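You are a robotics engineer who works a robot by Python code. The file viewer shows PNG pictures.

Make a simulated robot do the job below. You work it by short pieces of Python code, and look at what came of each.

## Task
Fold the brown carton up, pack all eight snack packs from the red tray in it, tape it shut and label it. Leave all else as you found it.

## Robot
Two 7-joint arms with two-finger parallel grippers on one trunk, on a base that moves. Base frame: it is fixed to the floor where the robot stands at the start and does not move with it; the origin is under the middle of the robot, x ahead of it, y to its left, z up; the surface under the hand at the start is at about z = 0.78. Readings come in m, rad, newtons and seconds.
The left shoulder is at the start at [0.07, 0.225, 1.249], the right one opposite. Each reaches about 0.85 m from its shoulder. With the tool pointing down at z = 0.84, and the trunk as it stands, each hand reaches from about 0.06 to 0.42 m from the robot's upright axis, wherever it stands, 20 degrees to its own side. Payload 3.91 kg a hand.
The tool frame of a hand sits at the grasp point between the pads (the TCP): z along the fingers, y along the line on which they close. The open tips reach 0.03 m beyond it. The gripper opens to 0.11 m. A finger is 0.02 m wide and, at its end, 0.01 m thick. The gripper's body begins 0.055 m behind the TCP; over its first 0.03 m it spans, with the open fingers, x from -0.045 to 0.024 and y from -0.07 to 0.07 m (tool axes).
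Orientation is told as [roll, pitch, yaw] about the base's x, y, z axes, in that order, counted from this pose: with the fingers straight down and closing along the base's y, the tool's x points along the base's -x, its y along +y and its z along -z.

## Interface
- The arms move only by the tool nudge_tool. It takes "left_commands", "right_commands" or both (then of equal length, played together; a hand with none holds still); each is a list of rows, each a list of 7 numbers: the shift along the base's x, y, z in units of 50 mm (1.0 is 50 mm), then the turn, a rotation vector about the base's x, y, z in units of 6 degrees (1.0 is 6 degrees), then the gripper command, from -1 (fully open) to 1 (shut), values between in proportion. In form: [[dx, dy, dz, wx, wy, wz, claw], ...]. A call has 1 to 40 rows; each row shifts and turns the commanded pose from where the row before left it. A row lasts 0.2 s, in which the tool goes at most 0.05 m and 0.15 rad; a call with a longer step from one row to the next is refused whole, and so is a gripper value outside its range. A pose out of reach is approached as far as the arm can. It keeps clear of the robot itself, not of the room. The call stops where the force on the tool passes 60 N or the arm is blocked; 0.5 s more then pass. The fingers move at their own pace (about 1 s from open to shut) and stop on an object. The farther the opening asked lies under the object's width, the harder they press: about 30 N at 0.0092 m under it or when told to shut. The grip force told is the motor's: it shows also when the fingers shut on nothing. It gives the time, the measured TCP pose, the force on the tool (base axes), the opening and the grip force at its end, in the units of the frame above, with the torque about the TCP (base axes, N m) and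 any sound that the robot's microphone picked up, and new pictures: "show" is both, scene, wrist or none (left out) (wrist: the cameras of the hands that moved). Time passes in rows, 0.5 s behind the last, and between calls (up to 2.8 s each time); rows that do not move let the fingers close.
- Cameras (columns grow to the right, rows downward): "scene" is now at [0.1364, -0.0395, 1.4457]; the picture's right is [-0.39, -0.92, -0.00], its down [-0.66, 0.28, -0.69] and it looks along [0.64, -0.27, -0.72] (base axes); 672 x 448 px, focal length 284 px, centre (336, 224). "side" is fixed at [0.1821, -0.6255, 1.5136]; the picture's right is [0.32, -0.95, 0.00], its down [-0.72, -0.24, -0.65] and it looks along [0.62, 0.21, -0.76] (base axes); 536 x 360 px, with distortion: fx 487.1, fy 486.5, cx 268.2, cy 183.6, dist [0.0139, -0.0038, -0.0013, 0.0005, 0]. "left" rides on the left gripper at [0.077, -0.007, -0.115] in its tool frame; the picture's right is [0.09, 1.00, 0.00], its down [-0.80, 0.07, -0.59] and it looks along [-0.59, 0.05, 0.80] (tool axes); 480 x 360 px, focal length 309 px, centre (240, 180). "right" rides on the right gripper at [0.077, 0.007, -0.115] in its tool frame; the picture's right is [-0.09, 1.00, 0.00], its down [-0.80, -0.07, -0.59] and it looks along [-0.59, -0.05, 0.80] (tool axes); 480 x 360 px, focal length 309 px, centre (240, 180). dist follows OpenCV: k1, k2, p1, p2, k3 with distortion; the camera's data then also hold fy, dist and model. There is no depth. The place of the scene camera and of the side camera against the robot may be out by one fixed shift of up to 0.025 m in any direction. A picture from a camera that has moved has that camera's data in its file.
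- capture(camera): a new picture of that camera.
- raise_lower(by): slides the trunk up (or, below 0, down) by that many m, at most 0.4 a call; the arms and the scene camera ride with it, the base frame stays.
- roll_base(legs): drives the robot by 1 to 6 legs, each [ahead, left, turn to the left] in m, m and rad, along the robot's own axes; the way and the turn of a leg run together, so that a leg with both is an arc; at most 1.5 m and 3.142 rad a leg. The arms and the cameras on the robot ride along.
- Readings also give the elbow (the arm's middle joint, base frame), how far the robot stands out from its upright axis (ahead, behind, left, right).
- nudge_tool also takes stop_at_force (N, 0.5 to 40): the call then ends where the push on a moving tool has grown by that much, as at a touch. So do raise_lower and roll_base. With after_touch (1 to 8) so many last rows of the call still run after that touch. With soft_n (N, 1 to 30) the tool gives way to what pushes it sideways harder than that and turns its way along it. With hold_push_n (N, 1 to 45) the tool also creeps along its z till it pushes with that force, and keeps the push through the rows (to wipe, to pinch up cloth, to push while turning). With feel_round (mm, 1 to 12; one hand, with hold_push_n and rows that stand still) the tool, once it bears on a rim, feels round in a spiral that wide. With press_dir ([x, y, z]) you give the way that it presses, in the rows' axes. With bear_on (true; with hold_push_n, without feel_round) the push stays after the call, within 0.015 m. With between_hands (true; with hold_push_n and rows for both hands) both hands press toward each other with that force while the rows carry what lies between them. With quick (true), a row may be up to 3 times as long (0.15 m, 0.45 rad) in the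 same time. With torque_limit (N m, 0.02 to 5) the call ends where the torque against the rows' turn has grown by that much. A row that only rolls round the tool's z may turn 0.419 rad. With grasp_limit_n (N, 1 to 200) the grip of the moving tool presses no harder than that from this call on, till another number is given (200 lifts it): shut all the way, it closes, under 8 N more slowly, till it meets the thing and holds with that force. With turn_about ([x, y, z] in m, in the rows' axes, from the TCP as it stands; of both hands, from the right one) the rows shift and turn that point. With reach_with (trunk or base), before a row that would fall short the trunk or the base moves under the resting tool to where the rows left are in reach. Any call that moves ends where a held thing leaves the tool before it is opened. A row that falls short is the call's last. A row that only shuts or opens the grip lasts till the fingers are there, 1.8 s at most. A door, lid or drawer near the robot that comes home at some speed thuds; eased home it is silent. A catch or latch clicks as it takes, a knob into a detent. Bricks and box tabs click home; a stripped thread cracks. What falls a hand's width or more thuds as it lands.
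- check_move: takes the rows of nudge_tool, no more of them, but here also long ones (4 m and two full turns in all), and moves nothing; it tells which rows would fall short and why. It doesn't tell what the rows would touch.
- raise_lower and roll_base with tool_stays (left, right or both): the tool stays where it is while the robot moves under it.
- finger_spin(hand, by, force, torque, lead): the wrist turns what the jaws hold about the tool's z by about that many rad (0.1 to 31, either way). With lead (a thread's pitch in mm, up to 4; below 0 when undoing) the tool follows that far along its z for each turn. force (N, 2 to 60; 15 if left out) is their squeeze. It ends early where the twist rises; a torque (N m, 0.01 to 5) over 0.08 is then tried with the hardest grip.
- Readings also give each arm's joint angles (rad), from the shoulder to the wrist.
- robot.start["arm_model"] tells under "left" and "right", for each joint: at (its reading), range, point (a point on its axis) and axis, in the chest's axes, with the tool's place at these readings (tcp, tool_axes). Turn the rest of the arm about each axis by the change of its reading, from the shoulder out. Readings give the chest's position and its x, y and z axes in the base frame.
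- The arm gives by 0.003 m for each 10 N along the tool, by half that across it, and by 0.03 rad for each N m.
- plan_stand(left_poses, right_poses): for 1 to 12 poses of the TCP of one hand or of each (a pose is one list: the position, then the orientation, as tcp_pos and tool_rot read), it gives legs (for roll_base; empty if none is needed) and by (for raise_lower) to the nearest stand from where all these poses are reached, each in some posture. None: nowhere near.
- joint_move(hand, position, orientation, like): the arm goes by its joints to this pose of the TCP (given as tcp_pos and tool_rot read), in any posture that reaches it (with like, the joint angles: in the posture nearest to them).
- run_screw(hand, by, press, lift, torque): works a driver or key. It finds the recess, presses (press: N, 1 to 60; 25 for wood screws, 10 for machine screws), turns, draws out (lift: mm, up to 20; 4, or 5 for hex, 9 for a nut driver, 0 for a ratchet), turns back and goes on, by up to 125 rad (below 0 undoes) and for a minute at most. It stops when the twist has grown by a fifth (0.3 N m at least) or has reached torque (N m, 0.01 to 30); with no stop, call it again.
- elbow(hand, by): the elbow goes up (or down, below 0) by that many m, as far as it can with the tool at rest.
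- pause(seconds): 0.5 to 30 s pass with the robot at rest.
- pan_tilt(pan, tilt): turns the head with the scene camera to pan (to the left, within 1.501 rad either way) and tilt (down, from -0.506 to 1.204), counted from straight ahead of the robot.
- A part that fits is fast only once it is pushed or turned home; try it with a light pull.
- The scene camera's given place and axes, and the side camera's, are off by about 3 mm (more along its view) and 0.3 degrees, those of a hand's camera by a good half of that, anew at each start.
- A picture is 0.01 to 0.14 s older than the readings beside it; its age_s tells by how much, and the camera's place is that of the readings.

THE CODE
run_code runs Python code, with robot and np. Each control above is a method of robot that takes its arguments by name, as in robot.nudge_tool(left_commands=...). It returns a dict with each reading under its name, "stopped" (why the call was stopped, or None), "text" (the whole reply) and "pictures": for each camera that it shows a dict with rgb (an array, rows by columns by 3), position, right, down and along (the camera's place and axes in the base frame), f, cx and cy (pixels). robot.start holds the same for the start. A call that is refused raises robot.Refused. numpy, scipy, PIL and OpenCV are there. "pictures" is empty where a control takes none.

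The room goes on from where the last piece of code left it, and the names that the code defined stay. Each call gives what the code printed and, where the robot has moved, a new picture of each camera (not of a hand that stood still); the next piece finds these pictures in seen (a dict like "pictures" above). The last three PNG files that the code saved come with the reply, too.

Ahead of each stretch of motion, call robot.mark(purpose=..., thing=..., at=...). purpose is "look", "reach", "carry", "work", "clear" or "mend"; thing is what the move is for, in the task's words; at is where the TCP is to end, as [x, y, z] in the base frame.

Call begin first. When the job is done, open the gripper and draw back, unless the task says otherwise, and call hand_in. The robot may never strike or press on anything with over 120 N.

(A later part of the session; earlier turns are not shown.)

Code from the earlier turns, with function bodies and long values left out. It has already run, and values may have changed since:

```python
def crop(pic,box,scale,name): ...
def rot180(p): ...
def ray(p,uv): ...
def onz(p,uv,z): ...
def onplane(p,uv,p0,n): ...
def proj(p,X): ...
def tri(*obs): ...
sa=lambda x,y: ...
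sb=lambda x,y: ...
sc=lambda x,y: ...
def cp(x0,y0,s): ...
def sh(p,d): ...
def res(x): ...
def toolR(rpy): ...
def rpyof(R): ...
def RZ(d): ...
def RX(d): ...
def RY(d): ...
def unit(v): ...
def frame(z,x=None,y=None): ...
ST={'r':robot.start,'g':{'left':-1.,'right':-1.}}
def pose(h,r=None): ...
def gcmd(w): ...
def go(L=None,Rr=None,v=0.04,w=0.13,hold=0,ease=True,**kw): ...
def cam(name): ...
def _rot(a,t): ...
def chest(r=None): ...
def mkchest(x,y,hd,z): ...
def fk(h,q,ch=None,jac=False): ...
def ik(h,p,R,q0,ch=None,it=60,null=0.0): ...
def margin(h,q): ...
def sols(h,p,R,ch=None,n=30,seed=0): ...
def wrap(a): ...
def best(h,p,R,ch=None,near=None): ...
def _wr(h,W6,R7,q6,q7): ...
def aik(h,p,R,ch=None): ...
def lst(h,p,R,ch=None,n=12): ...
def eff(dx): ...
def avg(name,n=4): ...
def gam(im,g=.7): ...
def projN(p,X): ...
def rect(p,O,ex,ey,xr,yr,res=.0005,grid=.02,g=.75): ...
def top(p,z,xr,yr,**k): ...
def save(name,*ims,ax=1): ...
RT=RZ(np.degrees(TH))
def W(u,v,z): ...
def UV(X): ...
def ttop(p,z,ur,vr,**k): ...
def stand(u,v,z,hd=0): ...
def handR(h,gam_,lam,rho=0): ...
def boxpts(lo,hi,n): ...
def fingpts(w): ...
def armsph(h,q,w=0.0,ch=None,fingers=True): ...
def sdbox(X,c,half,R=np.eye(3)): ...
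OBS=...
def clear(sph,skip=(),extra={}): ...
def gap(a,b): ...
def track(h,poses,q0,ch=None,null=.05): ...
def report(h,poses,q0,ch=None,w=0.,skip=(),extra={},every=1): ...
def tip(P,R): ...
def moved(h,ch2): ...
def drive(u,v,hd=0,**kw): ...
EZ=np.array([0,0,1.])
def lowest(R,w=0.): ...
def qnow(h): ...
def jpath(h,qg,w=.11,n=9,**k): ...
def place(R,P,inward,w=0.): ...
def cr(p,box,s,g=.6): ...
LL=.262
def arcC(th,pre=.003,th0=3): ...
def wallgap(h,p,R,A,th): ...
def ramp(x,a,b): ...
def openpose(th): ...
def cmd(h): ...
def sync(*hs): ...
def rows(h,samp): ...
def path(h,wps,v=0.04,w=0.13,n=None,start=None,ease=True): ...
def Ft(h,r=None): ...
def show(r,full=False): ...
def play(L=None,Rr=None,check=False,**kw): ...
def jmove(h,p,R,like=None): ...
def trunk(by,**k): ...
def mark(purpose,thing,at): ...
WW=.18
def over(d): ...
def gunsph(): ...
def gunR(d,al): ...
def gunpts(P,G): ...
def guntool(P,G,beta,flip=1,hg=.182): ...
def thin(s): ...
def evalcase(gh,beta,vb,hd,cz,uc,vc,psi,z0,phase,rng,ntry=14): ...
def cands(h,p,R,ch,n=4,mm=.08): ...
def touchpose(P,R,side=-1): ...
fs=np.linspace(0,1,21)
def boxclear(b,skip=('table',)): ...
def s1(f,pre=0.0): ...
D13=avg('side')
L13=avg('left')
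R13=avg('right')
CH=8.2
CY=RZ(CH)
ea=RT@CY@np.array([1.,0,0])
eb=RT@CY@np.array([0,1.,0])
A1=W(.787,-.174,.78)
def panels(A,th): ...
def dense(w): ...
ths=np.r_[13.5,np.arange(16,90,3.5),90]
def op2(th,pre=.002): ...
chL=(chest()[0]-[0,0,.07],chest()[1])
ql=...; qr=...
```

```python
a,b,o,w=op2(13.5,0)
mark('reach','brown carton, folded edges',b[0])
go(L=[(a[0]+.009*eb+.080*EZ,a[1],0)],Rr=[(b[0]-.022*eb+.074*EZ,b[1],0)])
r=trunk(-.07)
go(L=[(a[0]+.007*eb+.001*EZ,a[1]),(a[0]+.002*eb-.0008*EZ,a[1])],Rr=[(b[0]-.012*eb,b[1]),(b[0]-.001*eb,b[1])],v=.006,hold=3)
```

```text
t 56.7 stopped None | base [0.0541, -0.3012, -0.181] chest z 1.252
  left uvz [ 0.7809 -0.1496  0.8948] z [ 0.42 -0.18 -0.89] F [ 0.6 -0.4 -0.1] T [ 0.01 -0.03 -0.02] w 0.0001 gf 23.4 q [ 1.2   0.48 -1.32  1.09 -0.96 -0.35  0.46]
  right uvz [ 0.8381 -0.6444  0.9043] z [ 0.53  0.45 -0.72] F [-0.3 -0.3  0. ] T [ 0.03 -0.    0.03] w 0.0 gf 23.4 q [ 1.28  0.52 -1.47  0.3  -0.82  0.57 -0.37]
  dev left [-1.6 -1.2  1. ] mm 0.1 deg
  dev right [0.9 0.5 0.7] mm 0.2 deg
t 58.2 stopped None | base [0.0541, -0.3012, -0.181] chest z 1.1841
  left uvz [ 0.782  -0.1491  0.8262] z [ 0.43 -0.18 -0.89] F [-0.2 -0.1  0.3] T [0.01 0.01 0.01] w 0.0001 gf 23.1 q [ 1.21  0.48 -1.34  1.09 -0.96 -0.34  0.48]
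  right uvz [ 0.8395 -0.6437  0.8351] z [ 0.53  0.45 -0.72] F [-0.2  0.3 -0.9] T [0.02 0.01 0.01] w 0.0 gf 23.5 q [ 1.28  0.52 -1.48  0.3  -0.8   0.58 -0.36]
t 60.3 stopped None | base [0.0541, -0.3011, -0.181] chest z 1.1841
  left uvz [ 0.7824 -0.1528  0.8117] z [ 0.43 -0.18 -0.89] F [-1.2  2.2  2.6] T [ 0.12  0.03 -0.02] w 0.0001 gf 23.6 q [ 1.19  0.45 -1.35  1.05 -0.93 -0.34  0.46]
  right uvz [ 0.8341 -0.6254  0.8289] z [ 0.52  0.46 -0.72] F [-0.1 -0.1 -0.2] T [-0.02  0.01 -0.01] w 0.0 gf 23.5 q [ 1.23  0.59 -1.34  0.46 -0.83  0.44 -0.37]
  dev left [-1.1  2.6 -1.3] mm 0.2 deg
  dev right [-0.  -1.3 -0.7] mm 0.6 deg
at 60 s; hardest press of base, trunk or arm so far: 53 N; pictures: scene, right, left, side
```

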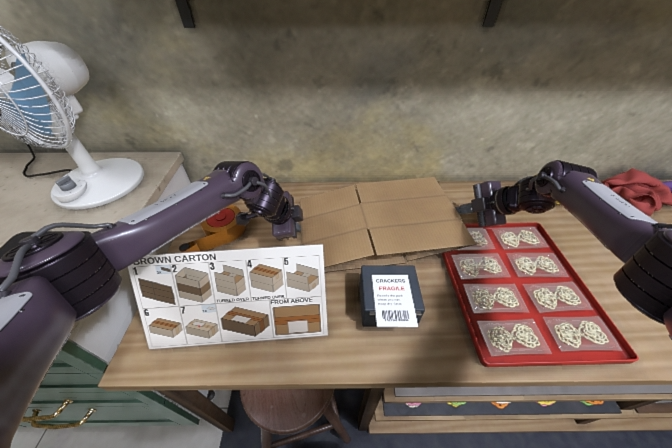

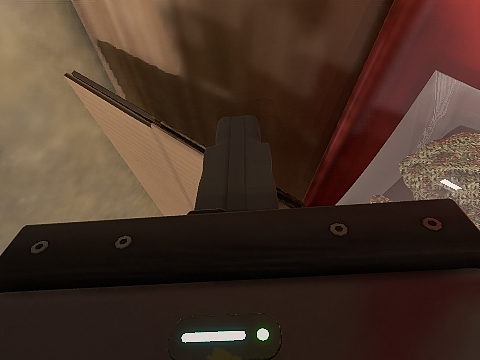

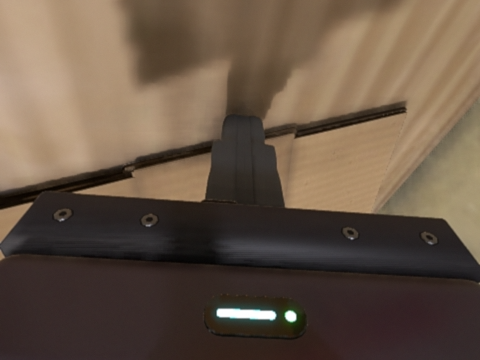

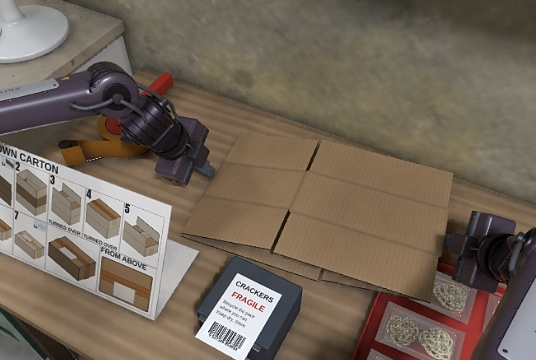

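```python
seq=[op2(t,p) for t,p in((13.5,.003),(14,.006),(16,.007),(19,.007),(23,.007),(27,.007),(31,.007),(35,.007),(39,.006),(43,.006),(47,.006),(51,.005),(54,.005),(55,.005),(55,.005),(55,.005))]
mark('work','brown carton: press it open between the hands',seq[-1][1][0])
r=play([s[0] for s in seq],[s[1] for s in seq])
```

```text
t 63.7 stopped None | base [0.0541, -0.3012, -0.181] chest z 1.1841
  left uvz [ 0.7837 -0.1668  0.8122] z [ 0.44 -0.28 -0.85] F [ 0.1 -0.3  0.1] T [-0.01  0.02  0.  ] w 0.0001 gf 23.4 q [ 1.16  0.48 -1.32  1.08 -0.86 -0.26  0.41]
  right uvz [ 0.8263 -0.566   0.9222] z [ 0.44  0.75 -0.5 ] F [ 0.2 -0.3 -0.4] T [-0.01 -0.    0.01] w 0.0 gf 23.2 q [ 1.31  0.6  -1.3   0.49 -0.98  0.75 -0.48]
  dev left [-0.6 -1.3 -1.6] mm 0.5 deg
  dev right [ 0.6 -1.5 -0. ] mm 0.4 deg
at 64 s; hardest press of base, trunk or arm so far: 53 N; pictures: scene, right, left, side
```

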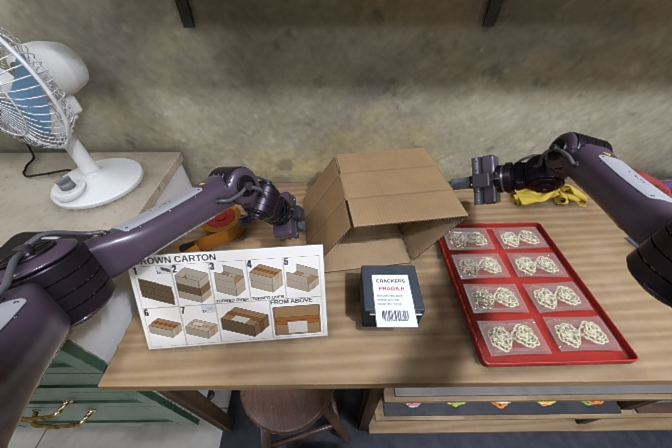

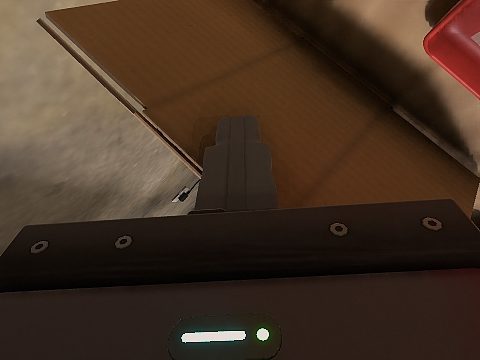

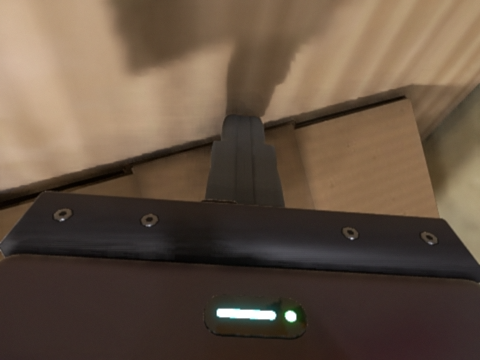

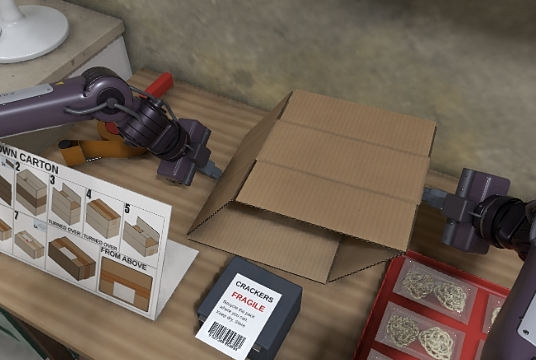

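```python
seq=[op2(t,p) for t,p in((56.5,.005),(59,.005),(62,.005),(65,.004),(68,.004),(71,.004),(74,.003),(77,.003),(80,.002),(83,.002),(86,.001),(88.5,.001),(90,.001),(90,.001),(90,.001),(90,.001))]
mark('work','brown carton: press it open between the hands',seq[-1][1][0])
r=play([s[0] for s in seq],[s[1] for s in seq])
S14=avg('scene');D14=avg('side')
save('a.png',cr(S14,(290,130,450,280),6,.7))
save('b.png',cr(D14,(160,50,420,300),4,.7))
```

```text
t 66.9 stopped None | base [0.0541, -0.3012, -0.181] chest z 1.1841
  left uvz [ 0.7836 -0.1707  0.8123] z [ 0.47 -0.46 -0.75] F [-0.2  3.9  0.1] T [0.08 0.   0.04] w 0.0001 gf 23.4 q [ 1.08  0.55 -1.28  1.11 -0.72 -0.08  0.3 ]
  right uvz [ 0.809  -0.4885  0.8813] z [ 0.6   0.79 -0.12] F [ 0.6 -4.5 -0.4] T [-0.26 -0.01  0.  ] w 0.0997 gf 0.4 q [ 0.79  0.66 -0.86  0.94 -0.46  0.65 -0.76]
  dev left [-0.3  1.4 -0.5] mm 0.5 deg
  dev right [-1.6 -4.3 -1.8] mm 0.5 deg
at 67 s; hardest press of base, trunk or arm so far: 53 N; pictures: scene, right, left, side, a.png, b.png
```

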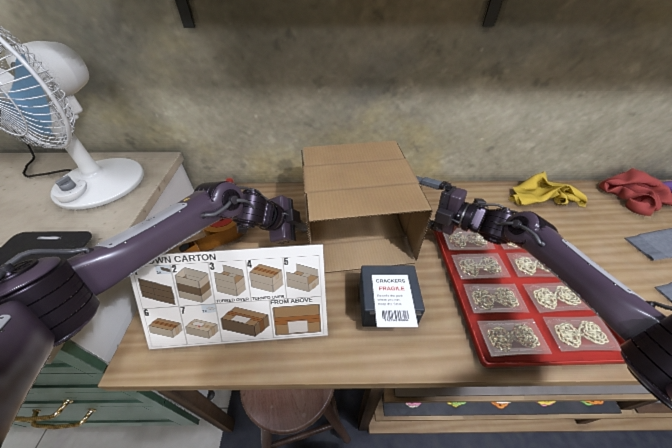

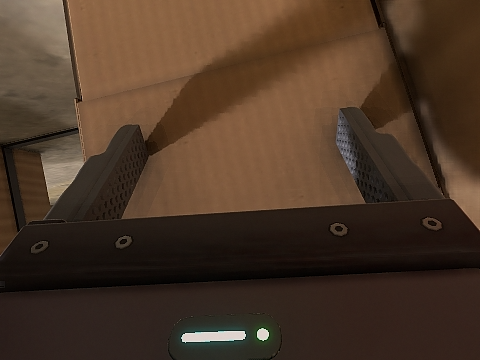

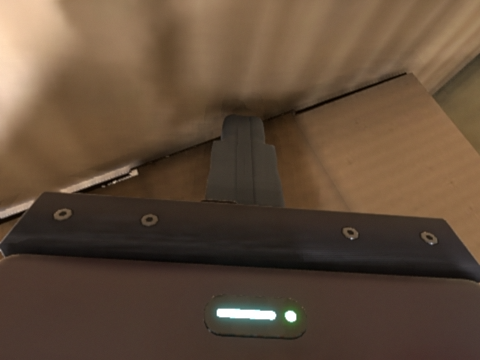

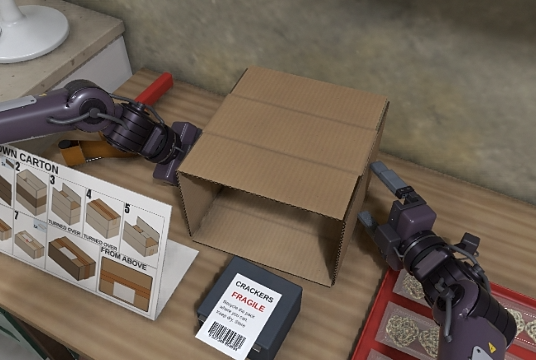

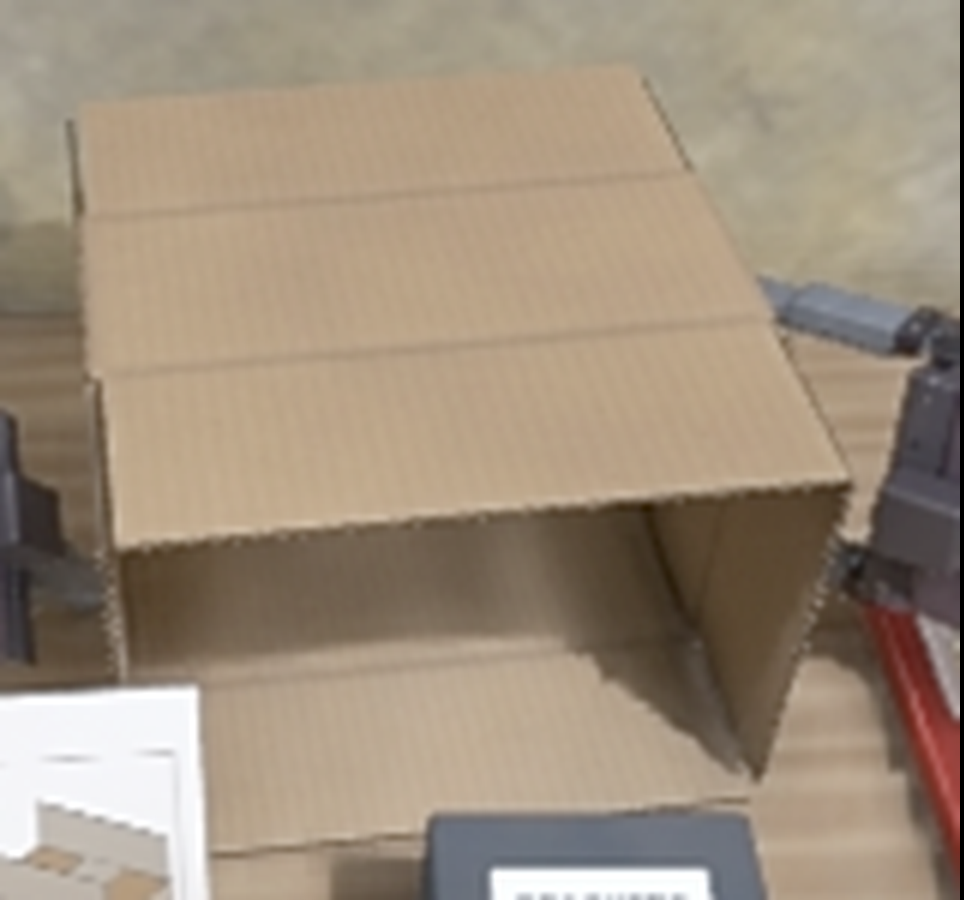

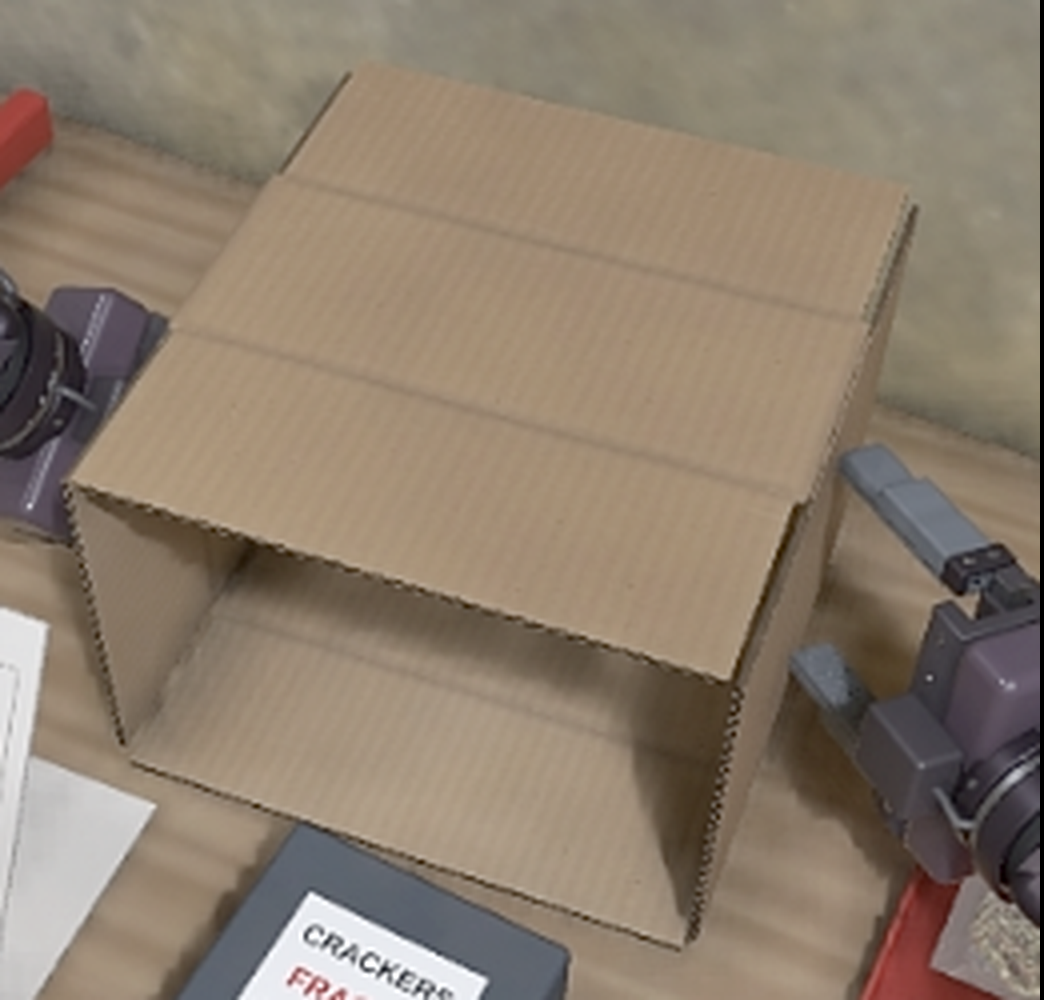

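```python
a=cp(290,130,6);b=cp(160,50,4);K={}
for k,o in{'B':[(S14,a(119,551)),(D14,b(78,486))],'C':[(S14,a(846,481)),(D14,b(731,681))],'D':[(S14,a(748,800)),(D14,b(683,947))],'Bf':[(S14,a(82,102)),(D14,b(361,62))],'Cf':[(S14,a(636,63)),(D14,b(909,187))]}.items():
    X,e=tri(*o);K[k]=X;print(k,UV(X),e)
K['A']=onz(D14,b(130,761),.781);print('A',UV(K['A']))
e=unit((K['B']-K['C'])*[1,1,0]);print('heading',np.degrees(np.arctan2(-UV(e)[0],UV(e)[1])),np.degrees(np.arctan2(*UV(K['Cf']-K['C'])[[1,0]])))
for p,q in(('B','A'),('C','D')):
    d=K[p]-K[q];print('theta',np.degrees(np.arctan2(d[2],-d@e)),np.linalg.norm(d))
print('top centre',UV(np.mean([K[k] for k in('B','C','Bf','Cf')],0)))
P_,R_=pose('right');print([UV(P_+R_@[-.009,y,.03]) for y in(-.055,.055)]);P_,R_=pose('left');print(UV(P_+R_@[-.009,0,.03]))
```

```text
B [ 0.6554 -0.2225  0.9578] [0.0006, 0.0006]
C [ 0.6877 -0.472   0.9611] [0.0002, 0.0002]
D [ 0.6868 -0.4737  0.7789] [0.0005, 0.0005]
Bf [ 0.9253 -0.1871  0.9662] [0.0003, 0.0003]
Cf [ 0.9589 -0.436   0.9676] [0.0, 0.0]
A [ 0.6521 -0.2227  0.781 ]
heading 7.389028567753448 7.574126326423176
theta 89.9496059228753 0.1768176108860091
theta 90.49759863156784 0.18224870383627778
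top centre [ 0.8068 -0.3294  0.9632]
[array([ 0.8289, -0.4577,  0.9329]), array([ 0.8113, -0.4609,  0.8244])]
[ 0.7965 -0.1924  0.7938]
at 67 s; hardest press of base, trunk or arm so far: 53 N; pictures: none, as the robot has not moved
```

```python
def s1(f,pre=0.0):
    ang=90*ramp(f,.08,.88);yaw=7.5*(1-ramp(f,.15,.85));Y=RZ(yaw)
    a=np.radians(ang);need=.1395*np.sin(a)+.090*np.cos(a)
    u=.807+(.748-.807)*ramp(f,.3,.9);v=-.329+.024*ramp(f,.2,.9)
    z=.78+need+.016*ramp(f,0,.15)*(1-ramp(f,.86,1.0))
    c=W(u,v,z);b=RT@Y@np.array([0,1.,0]);up=RT@Y@RY(ang)@EZ;ax=np.cross(b,up)
    Rl=Y@handR('left',31-21*ang/90,38,0);Rr=Y@handR('right',81-ang,44+14*ang/90,0)
    box=(UV(c),[.1395,.131,.091],Y@RY(ang))
    return touchpose(c+(.132-pre)*b+.008*up,Rl),touchpose(c-(.131-pre)*b+.009*up-.003*ax,Rr),box
pl,Rl=pose('left');eb=RT@RZ(7.5)@np.array([0,1.,0]);ea=np.cross(eb,EZ)
wl=[(pl+.006*eb+.004*EZ,Rl),s1(0,-.010)[0],s1(0,.0)[0]]
smL=path('left',wl,v=.02);smR=path('right',[s1(0,.0)[1]],n=len(smL))
smL+=[(*s1(0,p)[0],1.) for p in(.003,.006,.006,.006,.006)];smR+=[(*s1(0,p)[1],gcmd(.1)) for p in(.003,.006,.006,.006,.006)]
report('left',[s[:2] for s in smL],qnow('left'),every=3,skip=('table',))
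report('right',[s1(f)[1] for f in fs],qnow('right'),w=.1,every=4);report('left',[s1(f)[0] for f in fs],qnow('left'),every=5)
print([boxclear(s1(f)[2]) for f in fs[::2]])
mark('reach','brown carton, end walls',smL[-1][0])
r=play(smL,smR)
```

```text
left 0 [ 1.09  0.58 -1.27  1.15 -0.73 -0.09  0.31] e0.000 m0.73 (0.012, 'gun')
   left 3 [ 1.11  0.67 -1.21  1.28 -0.77 -0.04  0.33] e0.000 m0.70 (0.047, 'gun')
   left 6 [ 1.13  0.67 -1.2   1.31 -0.77 -0.04  0.35] e0.000 m0.69 (0.062, 'gun')
   left 9 [ 1.13  0.66 -1.2   1.31 -0.77 -0.04  0.35] e0.000 m0.69 (0.063, 'gun')
   left 10 [ 1.13  0.66 -1.2   1.31 -0.77 -0.04  0.35] e0.000 m0.69 (0.063, 'gun')
   right 0 [ 0.76  0.67 -0.84  0.97 -0.45  0.64 -0.76] e0.000 m0.93 (0.014, 'tray')
   right 4 [ 0.82  0.72 -0.83  1.05 -0.55  0.56 -0.66] e0.000 m0.92 (0.048, 'tray')
   right 8 [ 1.12  0.7  -0.92  0.95 -0.98  0.46 -0.35] e0.000 m0.48 (0.119, 'tray')
   right 12 [ 1.52  0.39 -1.49  0.35 -1.38  0.89 -0.15] e0.000 m0.09 (0.134, 'disp')
   right 16 [ 1.54  0.33 -2.04  0.38 -1.1   1.44  0.41] e0.000 m0.34 (0.106, 'disp')
   right 20 [ 1.5   0.31 -2.07  0.35 -1.04  1.47  0.47] e0.000 m0.32 (0.088, 'tray')
   left 0 [ 1.13  0.67 -1.2   1.31 -0.77 -0.04  0.34] e0.000 m0.69 (0.061, 'gun')
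   left 5 [ 1.21  0.66 -1.17  1.3  -0.9  -0.01  0.4 ] e0.000 m0.57 (0.083, 'card')
   left 10 [ 1.38  0.58 -1.18  1.1  -1.16  0.16  0.41] e0.000 m0.31 (0.117, 'card')
   left 15 [ 1.4   0.55 -1.22  0.98 -1.28  0.28  0.36] e0.000 m0.18 (0.1, 'card')
   left 20 [ 1.36  0.56 -1.23  0.98 -1.27  0.29  0.34] e0.000 m0.20 (0.087, 'card')
[(0.038, 'disp'), (0.038, 'disp'), (0.03, 'disp'), (0.028, 'disp'), (0.031, 'card'), (0.054, 'card'), (0.073, 'card'), (0.064, 'disp'), (0.04, 'disp'), (0.029, 'disp'), (0.029, 'disp')]
t 69.5 stopped None | base [0.0541, -0.3012, -0.181] chest z 1.1841
  left uvz [ 0.7766 -0.1806  0.8934] z [ 0.49 -0.55 -0.68] F [-0.4  0.8 -0. ] T [ 0.02  0.02 -0.01] w 0.0001 gf 23.7 q [ 1.12  0.65 -1.19  1.3  -0.77 -0.05  0.34]
  right uvz [ 0.8086 -0.4843  0.8807] z [ 0.61  0.78 -0.11] F [ 0.1 -0.6 -0.4] T [-0.04  0.03 -0.04] w 0.0996 gf 0.1 q [ 0.77  0.66 -0.84  0.96 -0.45  0.64 -0.76]
  dev left [-1.4 -0.6 -0.1] mm 0.3 deg
  dev right [-0.3 -1.9 -0.7] mm 0.6 deg
at 70 s; hardest press of base, trunk or arm so far: 53 N; pictures: scene, right, left, side
```

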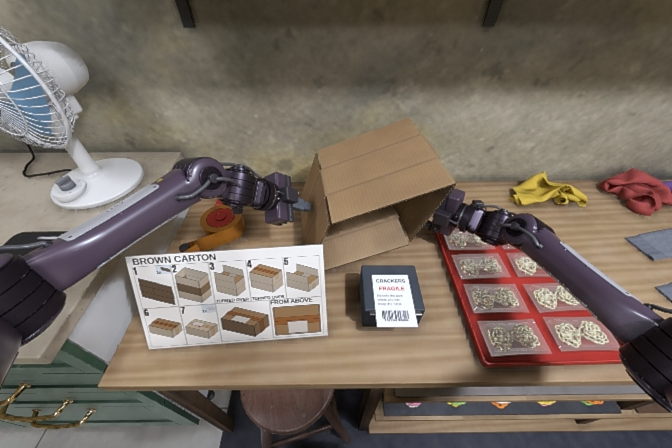

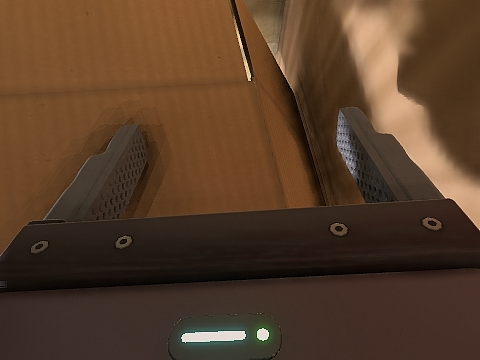

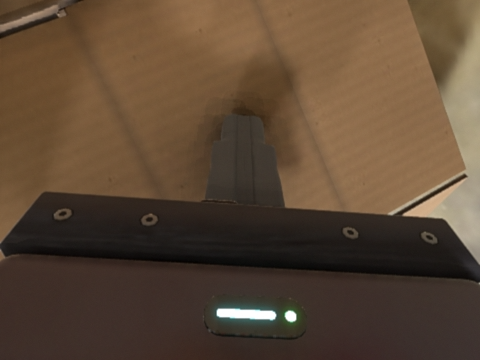

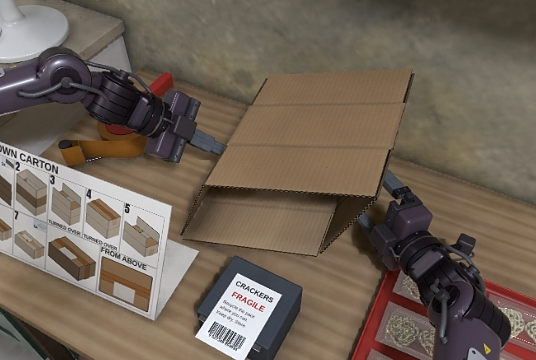

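```python
S15=avg('scene');D15=avg('side')
save('a.png',cr(S15,(290,110,470,280),6,.7))
save('b.png',cr(D15,(170,55,430,270),4.5,.7))
```

```text
at 70 s; hardest press of base, trunk or arm so far: 53 N; pictures: a.png, b.png
```

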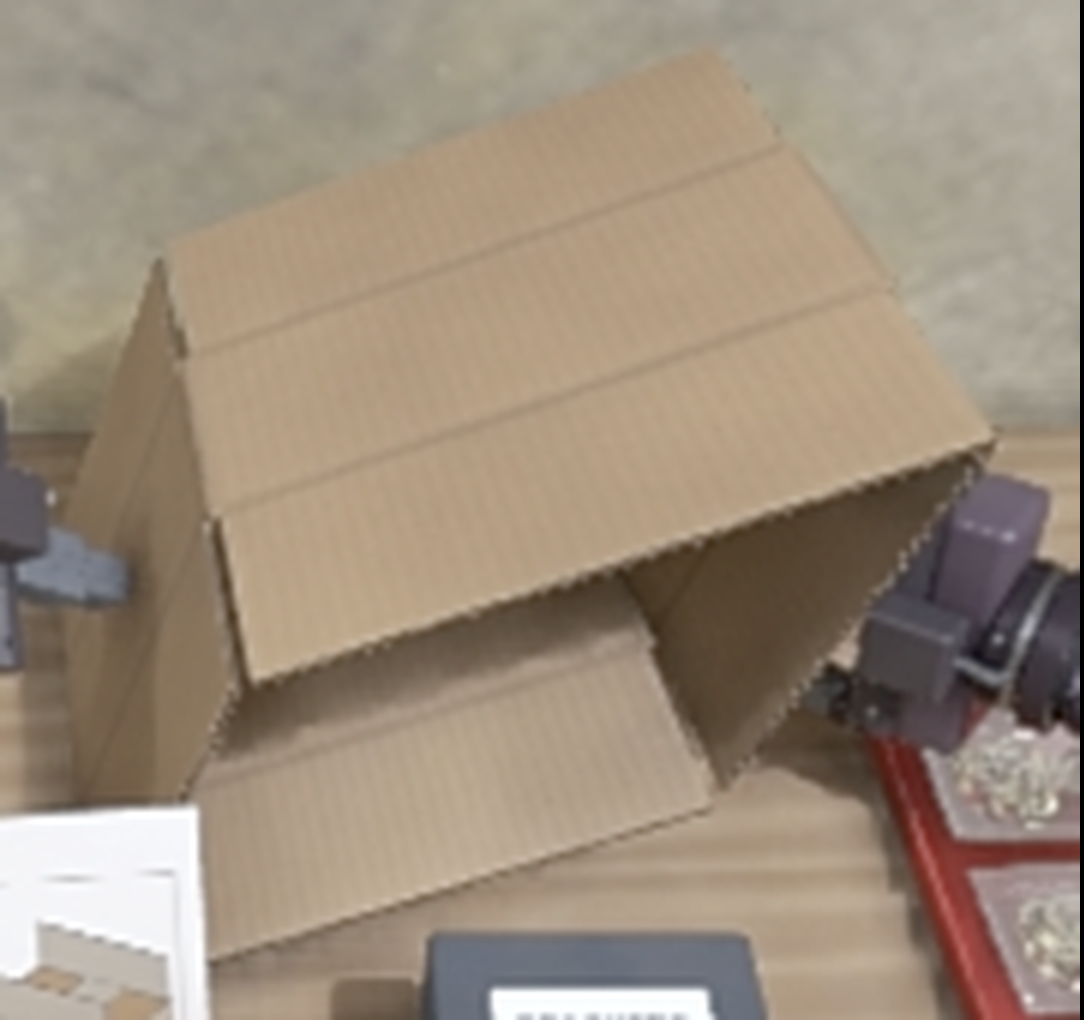

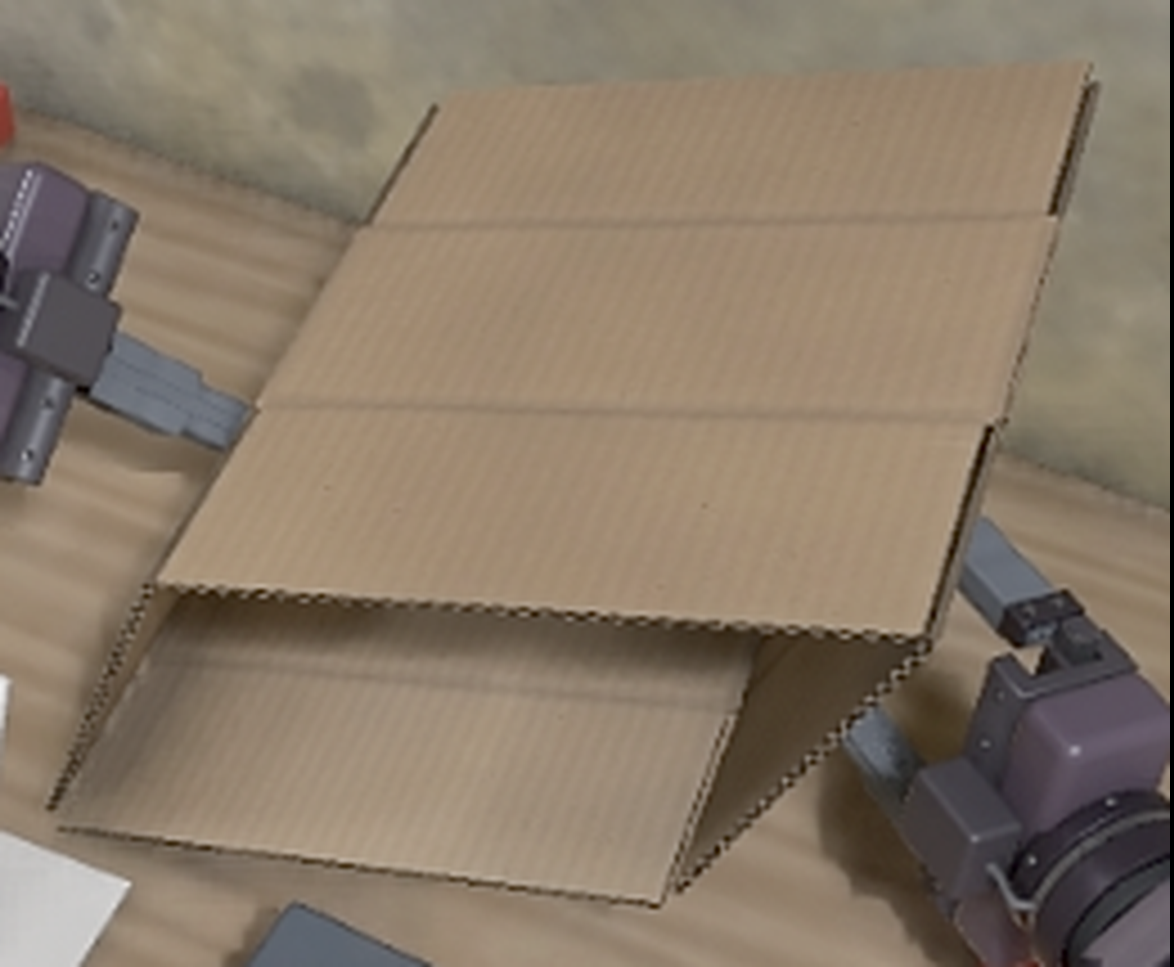

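```python
a=cp(290,110,6);b=cp(170,55,4.5);K={}
for k,o in{'B':[(S15,a(254,686)),(D15,b(159,585))],'C':[(S15,a(994,438)),(D15,b(923,638))],'D':[(S15,a(712,806)),(D15,b(660,906))],'Bf':[(S15,a(171,242)),(D15,b(441,94))],'Cf':[(S15,a(708,46)),(D15,b(1090,61))]}.items():
    X,e=tri(*o);K[k]=X;print(k,UV(X),e)
K['A']=onz(D15,b(59,828),.781);print('A',UV(K['A']))
ax=unit(K['Cf']-K['C']+K['Bf']-K['B']);print('axis',UV(ax),np.degrees(np.arctan2(*UV(ax)[[1,0]])))
e=np.cross(EZ,ax)
for p,q in(('B','A'),('C','D'),('C','B'),('D','A')):
    d=K[p]-K[q];print(p,q,np.degrees(np.arctan2(d[2],-d@e)),np.linalg.norm(d))
P_,R_=pose('right');tp=[P_+R_@[-.009,y,.03] for y in(.055,-.055)];P_,R_=pose('left');tp.append(P_+R_@[-.009,0,.03])
for t in tp: print('tip',UV(t),'along',(t-K['C'])@ax,'lat from A',(t-K['A'])@e)
print({k:(round((X-K['A'])@e,3),round(X[2],3)) for k,X in K.items()})
```

```text
B [ 0.6561 -0.2673  0.9507] [0.001, 0.001]
C [ 0.6932 -0.5051  1.0266] [0.0004, 0.0004]
D [ 0.6824 -0.4439  0.8567] [0.0004, 0.0004]
Bf [ 0.9218 -0.2259  0.9589] [0.0002, 0.0002]
Cf [ 0.9747 -0.4611  1.0241] [0.0005, 0.0005]
A [ 0.6463 -0.2067  0.781 ]
axis [0.988  0.1541 0.0103] 8.863075016436856
B A 70.11134540300615 0.18048717216787868
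C D 69.91515381104264 0.1809136469555305
C B 17.50653699839928 0.2523699886058665
D A 17.51594477427447 0.2516232911861618
tip [ 0.8109 -0.4561  0.824 ] along 0.12175601574548701 lat from A -0.2718087328512171
tip [ 0.8288 -0.4541  0.9326] along 0.1408645569515254 lat from A -0.27260809868330055
tip [ 0.7893 -0.2046  0.8779] along 0.13970788453941138 lat from A -0.02001136193890615
{'B': (np.float64(-0.061), np.float64(0.951)), 'C': (np.float64(-0.302), np.float64(1.027)), 'D': (np.float64(-0.24), np.float64(0.857)), 'Bf': (np.float64(-0.061), np.float64(0.959)), 'Cf': (np.float64(-0.302), np.float64(1.024)), 'A': (np.float64(0.0), np.float64(0.781))}
at 70 s; hardest press of base, trunk or arm so far: 53 N; pictures: none, as the robot has not moved
```

```python
CH=8.6;CY=RZ(CH);ea=RT@CY@np.array([1.,0,0]);eb=RT@CY@np.array([0,1.,0]);A2=K['A']+.1395*ea;A2[2]=.78
Rl=CY@handR('left',30,38,0);Rr=CY@handR('right',81,44,0)
def lt(lat,z): return touchpose(A2+lat*eb+EZ*(z-.78),Rl)
def rt(lat,zup,w): 
    s=1 if Rr[2,1]>0 else -1
    return touchpose(A2+lat*eb+EZ*(zup-.78)+.008*ea-s*(w/2+.005)*Rr[:,1],Rr)+(w,)
print(UV(rt(-.2726,.9326,.1)[0]),UV(pose('right')[0]))
smL=path('left',[lt(-.008,.868),lt(-.004,.838),lt(-.014,.834)],v=.015)
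smR=path('right',[rt(-.325,.920,.088)],v=.008)
report('left',[s[:2] for s in smL],qnow('left'),every=2,skip=('table',));report('right',[s[:2] for s in smR],qnow('right'),w=.09,every=3)
mark('mend','brown carton: let it down on the table',smR[-1][0])
r=play(smL+[smL[-1]]*(len(smR)+2),[(*cmd('right'),ST['g']['right'])]*(len(smL)-1)+smR+[smR[-1]]*3)
```

```text
[ 0.8135 -0.4847  0.8807] [ 0.8086 -0.4843  0.8807]
   left 0 [ 1.11  0.67 -1.19  1.31 -0.78 -0.05  0.35] e0.000 m0.69 (0.059, 'gun')
   left 2 [ 1.07  0.68 -1.2   1.3  -0.74 -0.04  0.32] e0.000 m0.73 (0.04, 'gun')
   left 4 [ 1.05  0.64 -1.21  1.26 -0.71 -0.04  0.31] e0.000 m0.76 (0.031, 'gun')
   right 0 [ 0.76  0.67 -0.84  0.97 -0.44  0.64 -0.76] e0.000 m0.94 (0.013, 'tray')
   right 3 [ 0.81  0.67 -0.87  0.88 -0.47  0.71 -0.77] e0.000 m0.84 (0.011, 'tray')
   right 6 [ 0.87  0.65 -0.92  0.76 -0.49  0.8  -0.79] e0.000 m0.73 (0.008, 'tray')
   right 8 [ 0.9   0.64 -0.95  0.7  -0.5   0.85 -0.79] e0.000 m0.67 (0.007, 'tray')
t 72.8 stopped None | base [0.0541, -0.3012, -0.181] chest z 1.1832
  left uvz [ 0.7725 -0.1756  0.8493] z [ 0.48 -0.55 -0.69] F [-0.   0.3  0.1] T [-0.01  0.02 -0.01] w 0.0001 gf 23.8 q [ 1.07  0.64 -1.24  1.25 -0.7  -0.04  0.32]
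  right uvz [ 0.8207 -0.5368  0.8738] z [ 0.59  0.8  -0.11] F [ 0.  -0.3 -0.4] T [-0.01 -0.   -0.02] w 0.0886 gf 0.1 q [ 0.91  0.63 -0.97  0.68 -0.49  0.86 -0.79]
  dev left [-1.   0.2 -0.4] mm 0.3 deg
  dev right [-1.6 -0.4 -0.2] mm 0.4 deg
at 73 s; hardest press of base, trunk or arm so far: 53 N; pictures: scene, right, left, side
```

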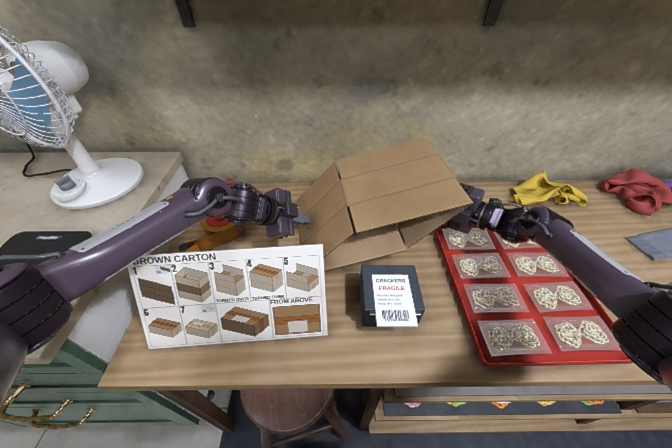

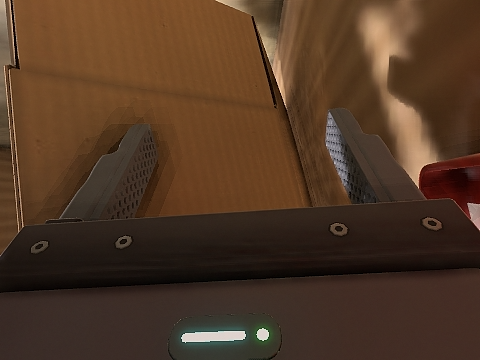

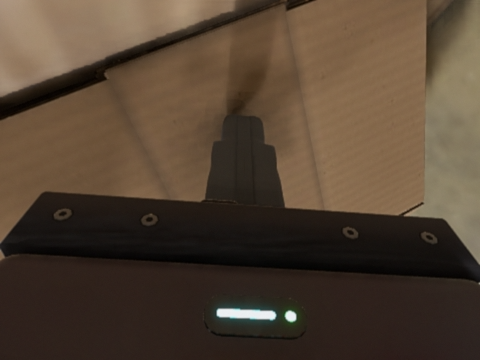

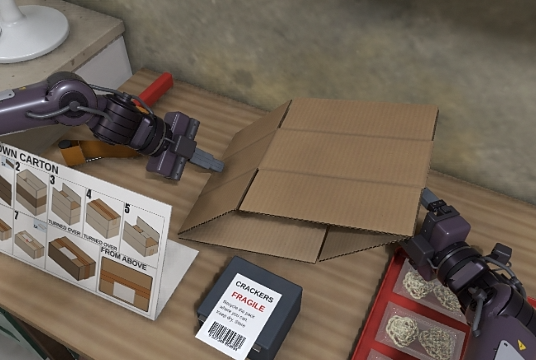

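```python
S16=avg('scene');D16=avg('side')
save('a.png',cr(S16,(290,125,490,280),6,.7))
save('b.png',cr(D16,(170,85,450,275),4.5,.7))
```

```text
at 73 s; hardest press of base, trunk or arm so far: 53 N; pictures: a.png, b.png
```

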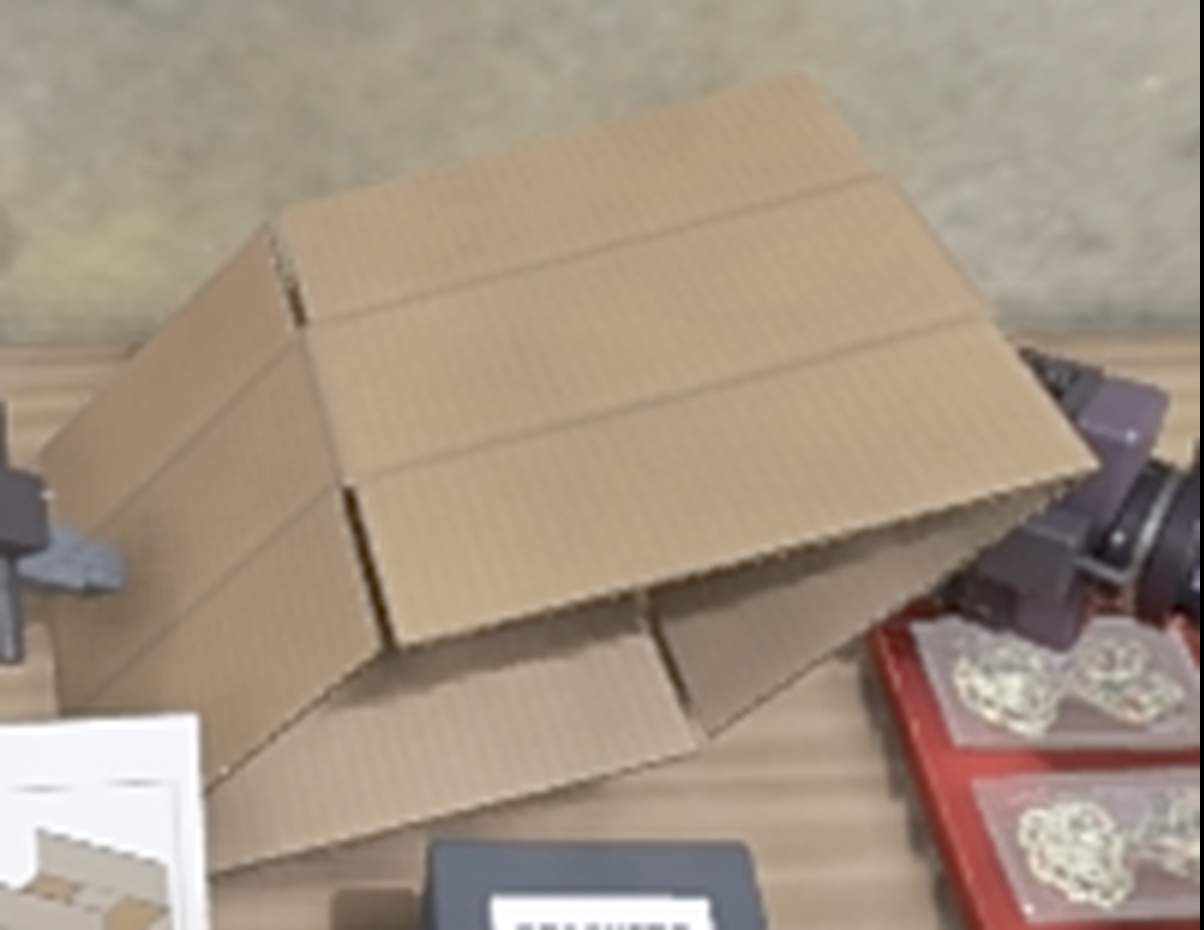

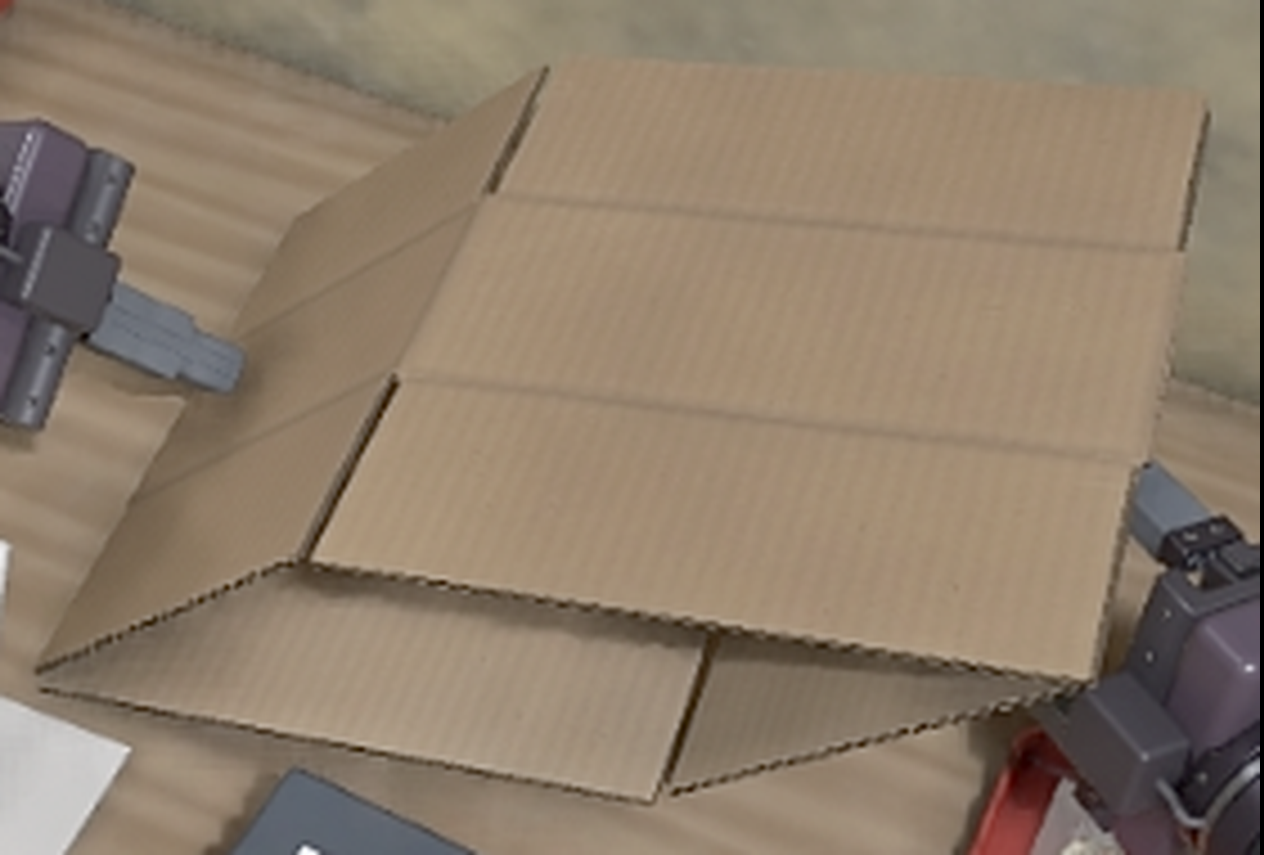

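```python
def tubefit(obs,Aobs):
    K={}
    for k,o in obs.items():
        X,e=tri(*o);K[k]=X;print(k,UV(X),e)
    K['A']=Aobs;print('A',UV(K['A']))
    ax=unit((K['Cf']-K['C']+K['Bf']-K['B'])*[1,1,0]);print('axis',np.degrees(np.arctan2(*UV(ax)[[1,0]])))
    e=np.cross(EZ,ax)
    for p,q in(('B','A'),('C','D'),('C','B'),('D','A')):
        d=K[p]-K[q];print(p,q,round(np.degrees(np.arctan2(d[2],-d@e)),1),round(np.linalg.norm(d),3))
    P_,R_=pose('right');w=ST['r']['right_grip_width']/2+.005;tp=[P_+R_@[-.009,y,.03] for y in(w,-w)];P_,R_=pose('left');tp.append(P_+R_@[-.009,0,.03])
    for t in tp: print('tip along %.3f lat %.3f z %.3f'%((t-K['C'])@ax,(t-K['A'])@e,t[2]))
    print({k:(float(round((X-K['A'])@e,3)),float(round(X[2],3))) for k,X in K.items()});return K
a=cp(290,125,6);b=cp(170,85,4.5)
K=tubefit({'B':[(S16,a(399,650)),(D16,b(312,563))],'C':[(S16,a(1097,468)),(D16,b(1091,682))],'D':[(S16,a(698,750)),(D16,b(655,802))],'Bf':[(S16,a(280,213)),(D16,b(556,56))],'Cf':[(S16,a(801,70)),(D16,b(1203,93))]},onz(D16,b(40,689),.781))
```

```text
B [ 0.6646 -0.3188  0.9134] [0.0006, 0.0006]
C [ 0.706  -0.5634  0.9639] [0.0002, 0.0002]
D [ 0.6845 -0.443   0.8326] [0.0003, 0.0003]
Bf [ 0.9318 -0.2741  0.9208] [0.0007, 0.0007]
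Cf [ 0.981  -0.5159  0.9654] [0.0009, 0.0009]
A [ 0.6442 -0.199   0.781 ]
axis 9.63827020731802
B A 47.5 0.18
C D 47.0 0.179
C B 11.5 0.253
D A 11.8 0.253
tip along 0.125 lat -0.335 z 0.823
tip along 0.141 lat -0.336 z 0.920
tip along 0.139 lat -0.024 z 0.833
{'B': (-0.121, 0.913), 'C': (-0.37, 0.964), 'D': (-0.247, 0.833), 'Bf': (-0.122, 0.921), 'Cf': (-0.369, 0.965), 'A': (0.0, 0.781)}
at 73 s; hardest press of base, trunk or arm so far: 53 N; pictures: none, as the robot has not moved
```

```python
CH=9.4;CY=RZ(CH);ea=RT@CY@np.array([1.,0,0]);eb=RT@CY@np.array([0,1.,0]);A3=K['A']+.1395*ea+.004*eb;A3[2]=.781
def tipbox(w,s=(1,-1)): return np.concatenate([boxpts([-.008,min(k*w/2,k*(w/2+.009)),.02],[.008,max(k*w/2,k*(w/2+.009)),.03],[2,2,2]) for k in s])
def onwall(R,w,H,t,n,r,gap_,s=(1,-1),al=0.):
    """tip corner at distance r from hinge H along t, gap_ off the face with outward normal n"""
    X=tipbox(w,s)@R.T;d=X@n;k=d<d.min()+.0015;o=X[k].mean(0)
    return H+r*t+gap_*n+al*ea-o
Rl=CY@handR('left',30,38,0);Rr=CY@handR('right',81,44,0);sU=1 if Rr[2,1]>0 else -1
def op3(th,A=None,r=None,h=.058,gl=.002,gr=0.):
    A=A3 if A is None else A
    t=-np.cos(np.radians(th))*eb+np.sin(np.radians(th))*EZ;n=np.cos(np.radians(th))*EZ+np.sin(np.radians(th))*eb
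    r=r or .170-.012*ramp(th,40,80);Dd=A-.263*eb
    ztip=.781+r*t[2];w=float(np.clip(2*(ztip-.009-.8775),0,.104))
    return (onwall(Rl,0,A,t,n,h+.010*ramp(th,60,90),gl),Rl,1.),(onwall(Rr,w,Dd,t,-n,r,gr,(sU,),.008*w/.1),Rr,gcmd(w)),w
for th in(39,45,55,65,75,85,90):
    a,b,w=op3(th);o=panels(A3,th)[0];ql=ik('left',*a[:2],qnow('left'))[0];qr=ik('right',*b[:2],qnow('right'))[0]
    print(th,UV(b[0]).round(3),round(w,3),qr.round(2),clear(armsph('right',qr,w)),clear(armsph('right',qr,w,None,False),list(OBS),o),'|',UV(a[0]).round(3),clear(armsph('left',ql,0),('table',)),clear(armsph('left',ql,0,None,False),list(OBS),o))
```

```text
39 [ 0.833 -0.591  0.88 ] 0.003 [ 1.08  0.54 -1.2   0.31 -0.46  1.14 -0.74] (0.013, 'tray') (0.025, 'CD') | [ 0.781 -0.198  0.844] (0.04, 'card') (0.052, 'AB')
45 [ 0.831 -0.579  0.88 ] 0.029 [ 1.04  0.59 -1.13  0.43 -0.5   1.06 -0.78] (0.013, 'tray') (0.026, 'CD') | [ 0.782 -0.187  0.844] (0.035, 'gun') (0.051, 'AB')
55 [ 0.827 -0.555  0.88 ] 0.061 [ 0.97  0.63 -1.03  0.6  -0.51  0.93 -0.79] (0.013, 'tray') (0.027, 'CD') | [ 0.781 -0.179  0.85 ] (0.034, 'gun') (0.047, 'AB')
65 [ 0.823 -0.528  0.881] 0.082 [ 0.9   0.65 -0.95  0.73 -0.5   0.83 -0.79] (0.013, 'tray') (0.026, 'CD') | [ 0.779 -0.171  0.856] (0.033, 'gun') (0.042, 'AB')
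75 [ 0.818 -0.501  0.881] 0.095 [ 0.85  0.65 -0.9   0.84 -0.49  0.74 -0.79] (0.013, 'tray') (0.028, 'CD') | [ 0.773 -0.163  0.86 ] (0.037, 'gun') (0.035, 'AB')
85 [ 0.815 -0.474  0.885] 0.104 [ 0.8   0.64 -0.84  0.93 -0.49  0.65 -0.79] (0.018, 'tray') (0.031, 'CD') | [ 0.769 -0.153  0.864] (0.041, 'gun') (0.028, 'AB')
90 [ 0.812 -0.461  0.886] 0.104 [ 0.78  0.63 -0.83  0.97 -0.49  0.61 -0.79] (0.022, 'tray') (0.032, 'CD') | [ 0.768 -0.147  0.865] (0.042, 'gun') (0.024, 'AB')
at 73 s; hardest press of base, trunk or arm so far: 53 N; pictures: none, as the robot has not moved
```

```python
b39=op3(39.5)[1];mid=touchpose(A3-.376*eb+EZ*(.917-.781)+.008*ea-sU*(.078/2+.005)*Rr[:,1],Rr)+(.078,)
smR=path('right',[mid,(b39[0],Rr,op3(39.5)[2])],v=.008)
smL=path('left',[op3(48,gl=.004)[0][:2]],n=len(smR))
play(smL,smR,check=True)
mark('mend','brown carton: let it down on the table',smR[-1][0])
r=play(smL,smR+[smR[-1]]*3)
S17=avg('scene');D17=avg('side')
save('a.png',cr(S17,(290,140,500,280),6,.7))
save('b.png',cr(D17,(170,95,470,290),4.5,.7))
```

```text
every row is in reach
t 75.3 stopped None | base [0.0541, -0.3012, -0.181] chest z 1.1832
  left uvz [ 0.7817 -0.1849  0.8473] z [ 0.49 -0.54 -0.69] F [ 0.1  0.2 -0.2] T [ 0.03 -0.    0.01] w 0.0001 gf 23.9 q [ 1.08  0.6  -1.24  1.21 -0.69 -0.04  0.31]
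  right uvz [ 0.8322 -0.5904  0.8809] z [ 0.58  0.8  -0.11] F [ 0.8  0.1 -0.9] T [-0.    0.02  0.  ] w 0.0048 gf 0.0 q [ 1.09  0.52 -1.25  0.26 -0.4   1.18 -0.68]
  dev left [ 0.2 -1.5 -0.2] mm 0.5 deg
  dev right [-0.7 -0.2  0.8] mm 0.4 deg
at 75 s; hardest press of base, trunk or arm so far: 53 N; pictures: scene, right, left, side, a.png, b.png
```

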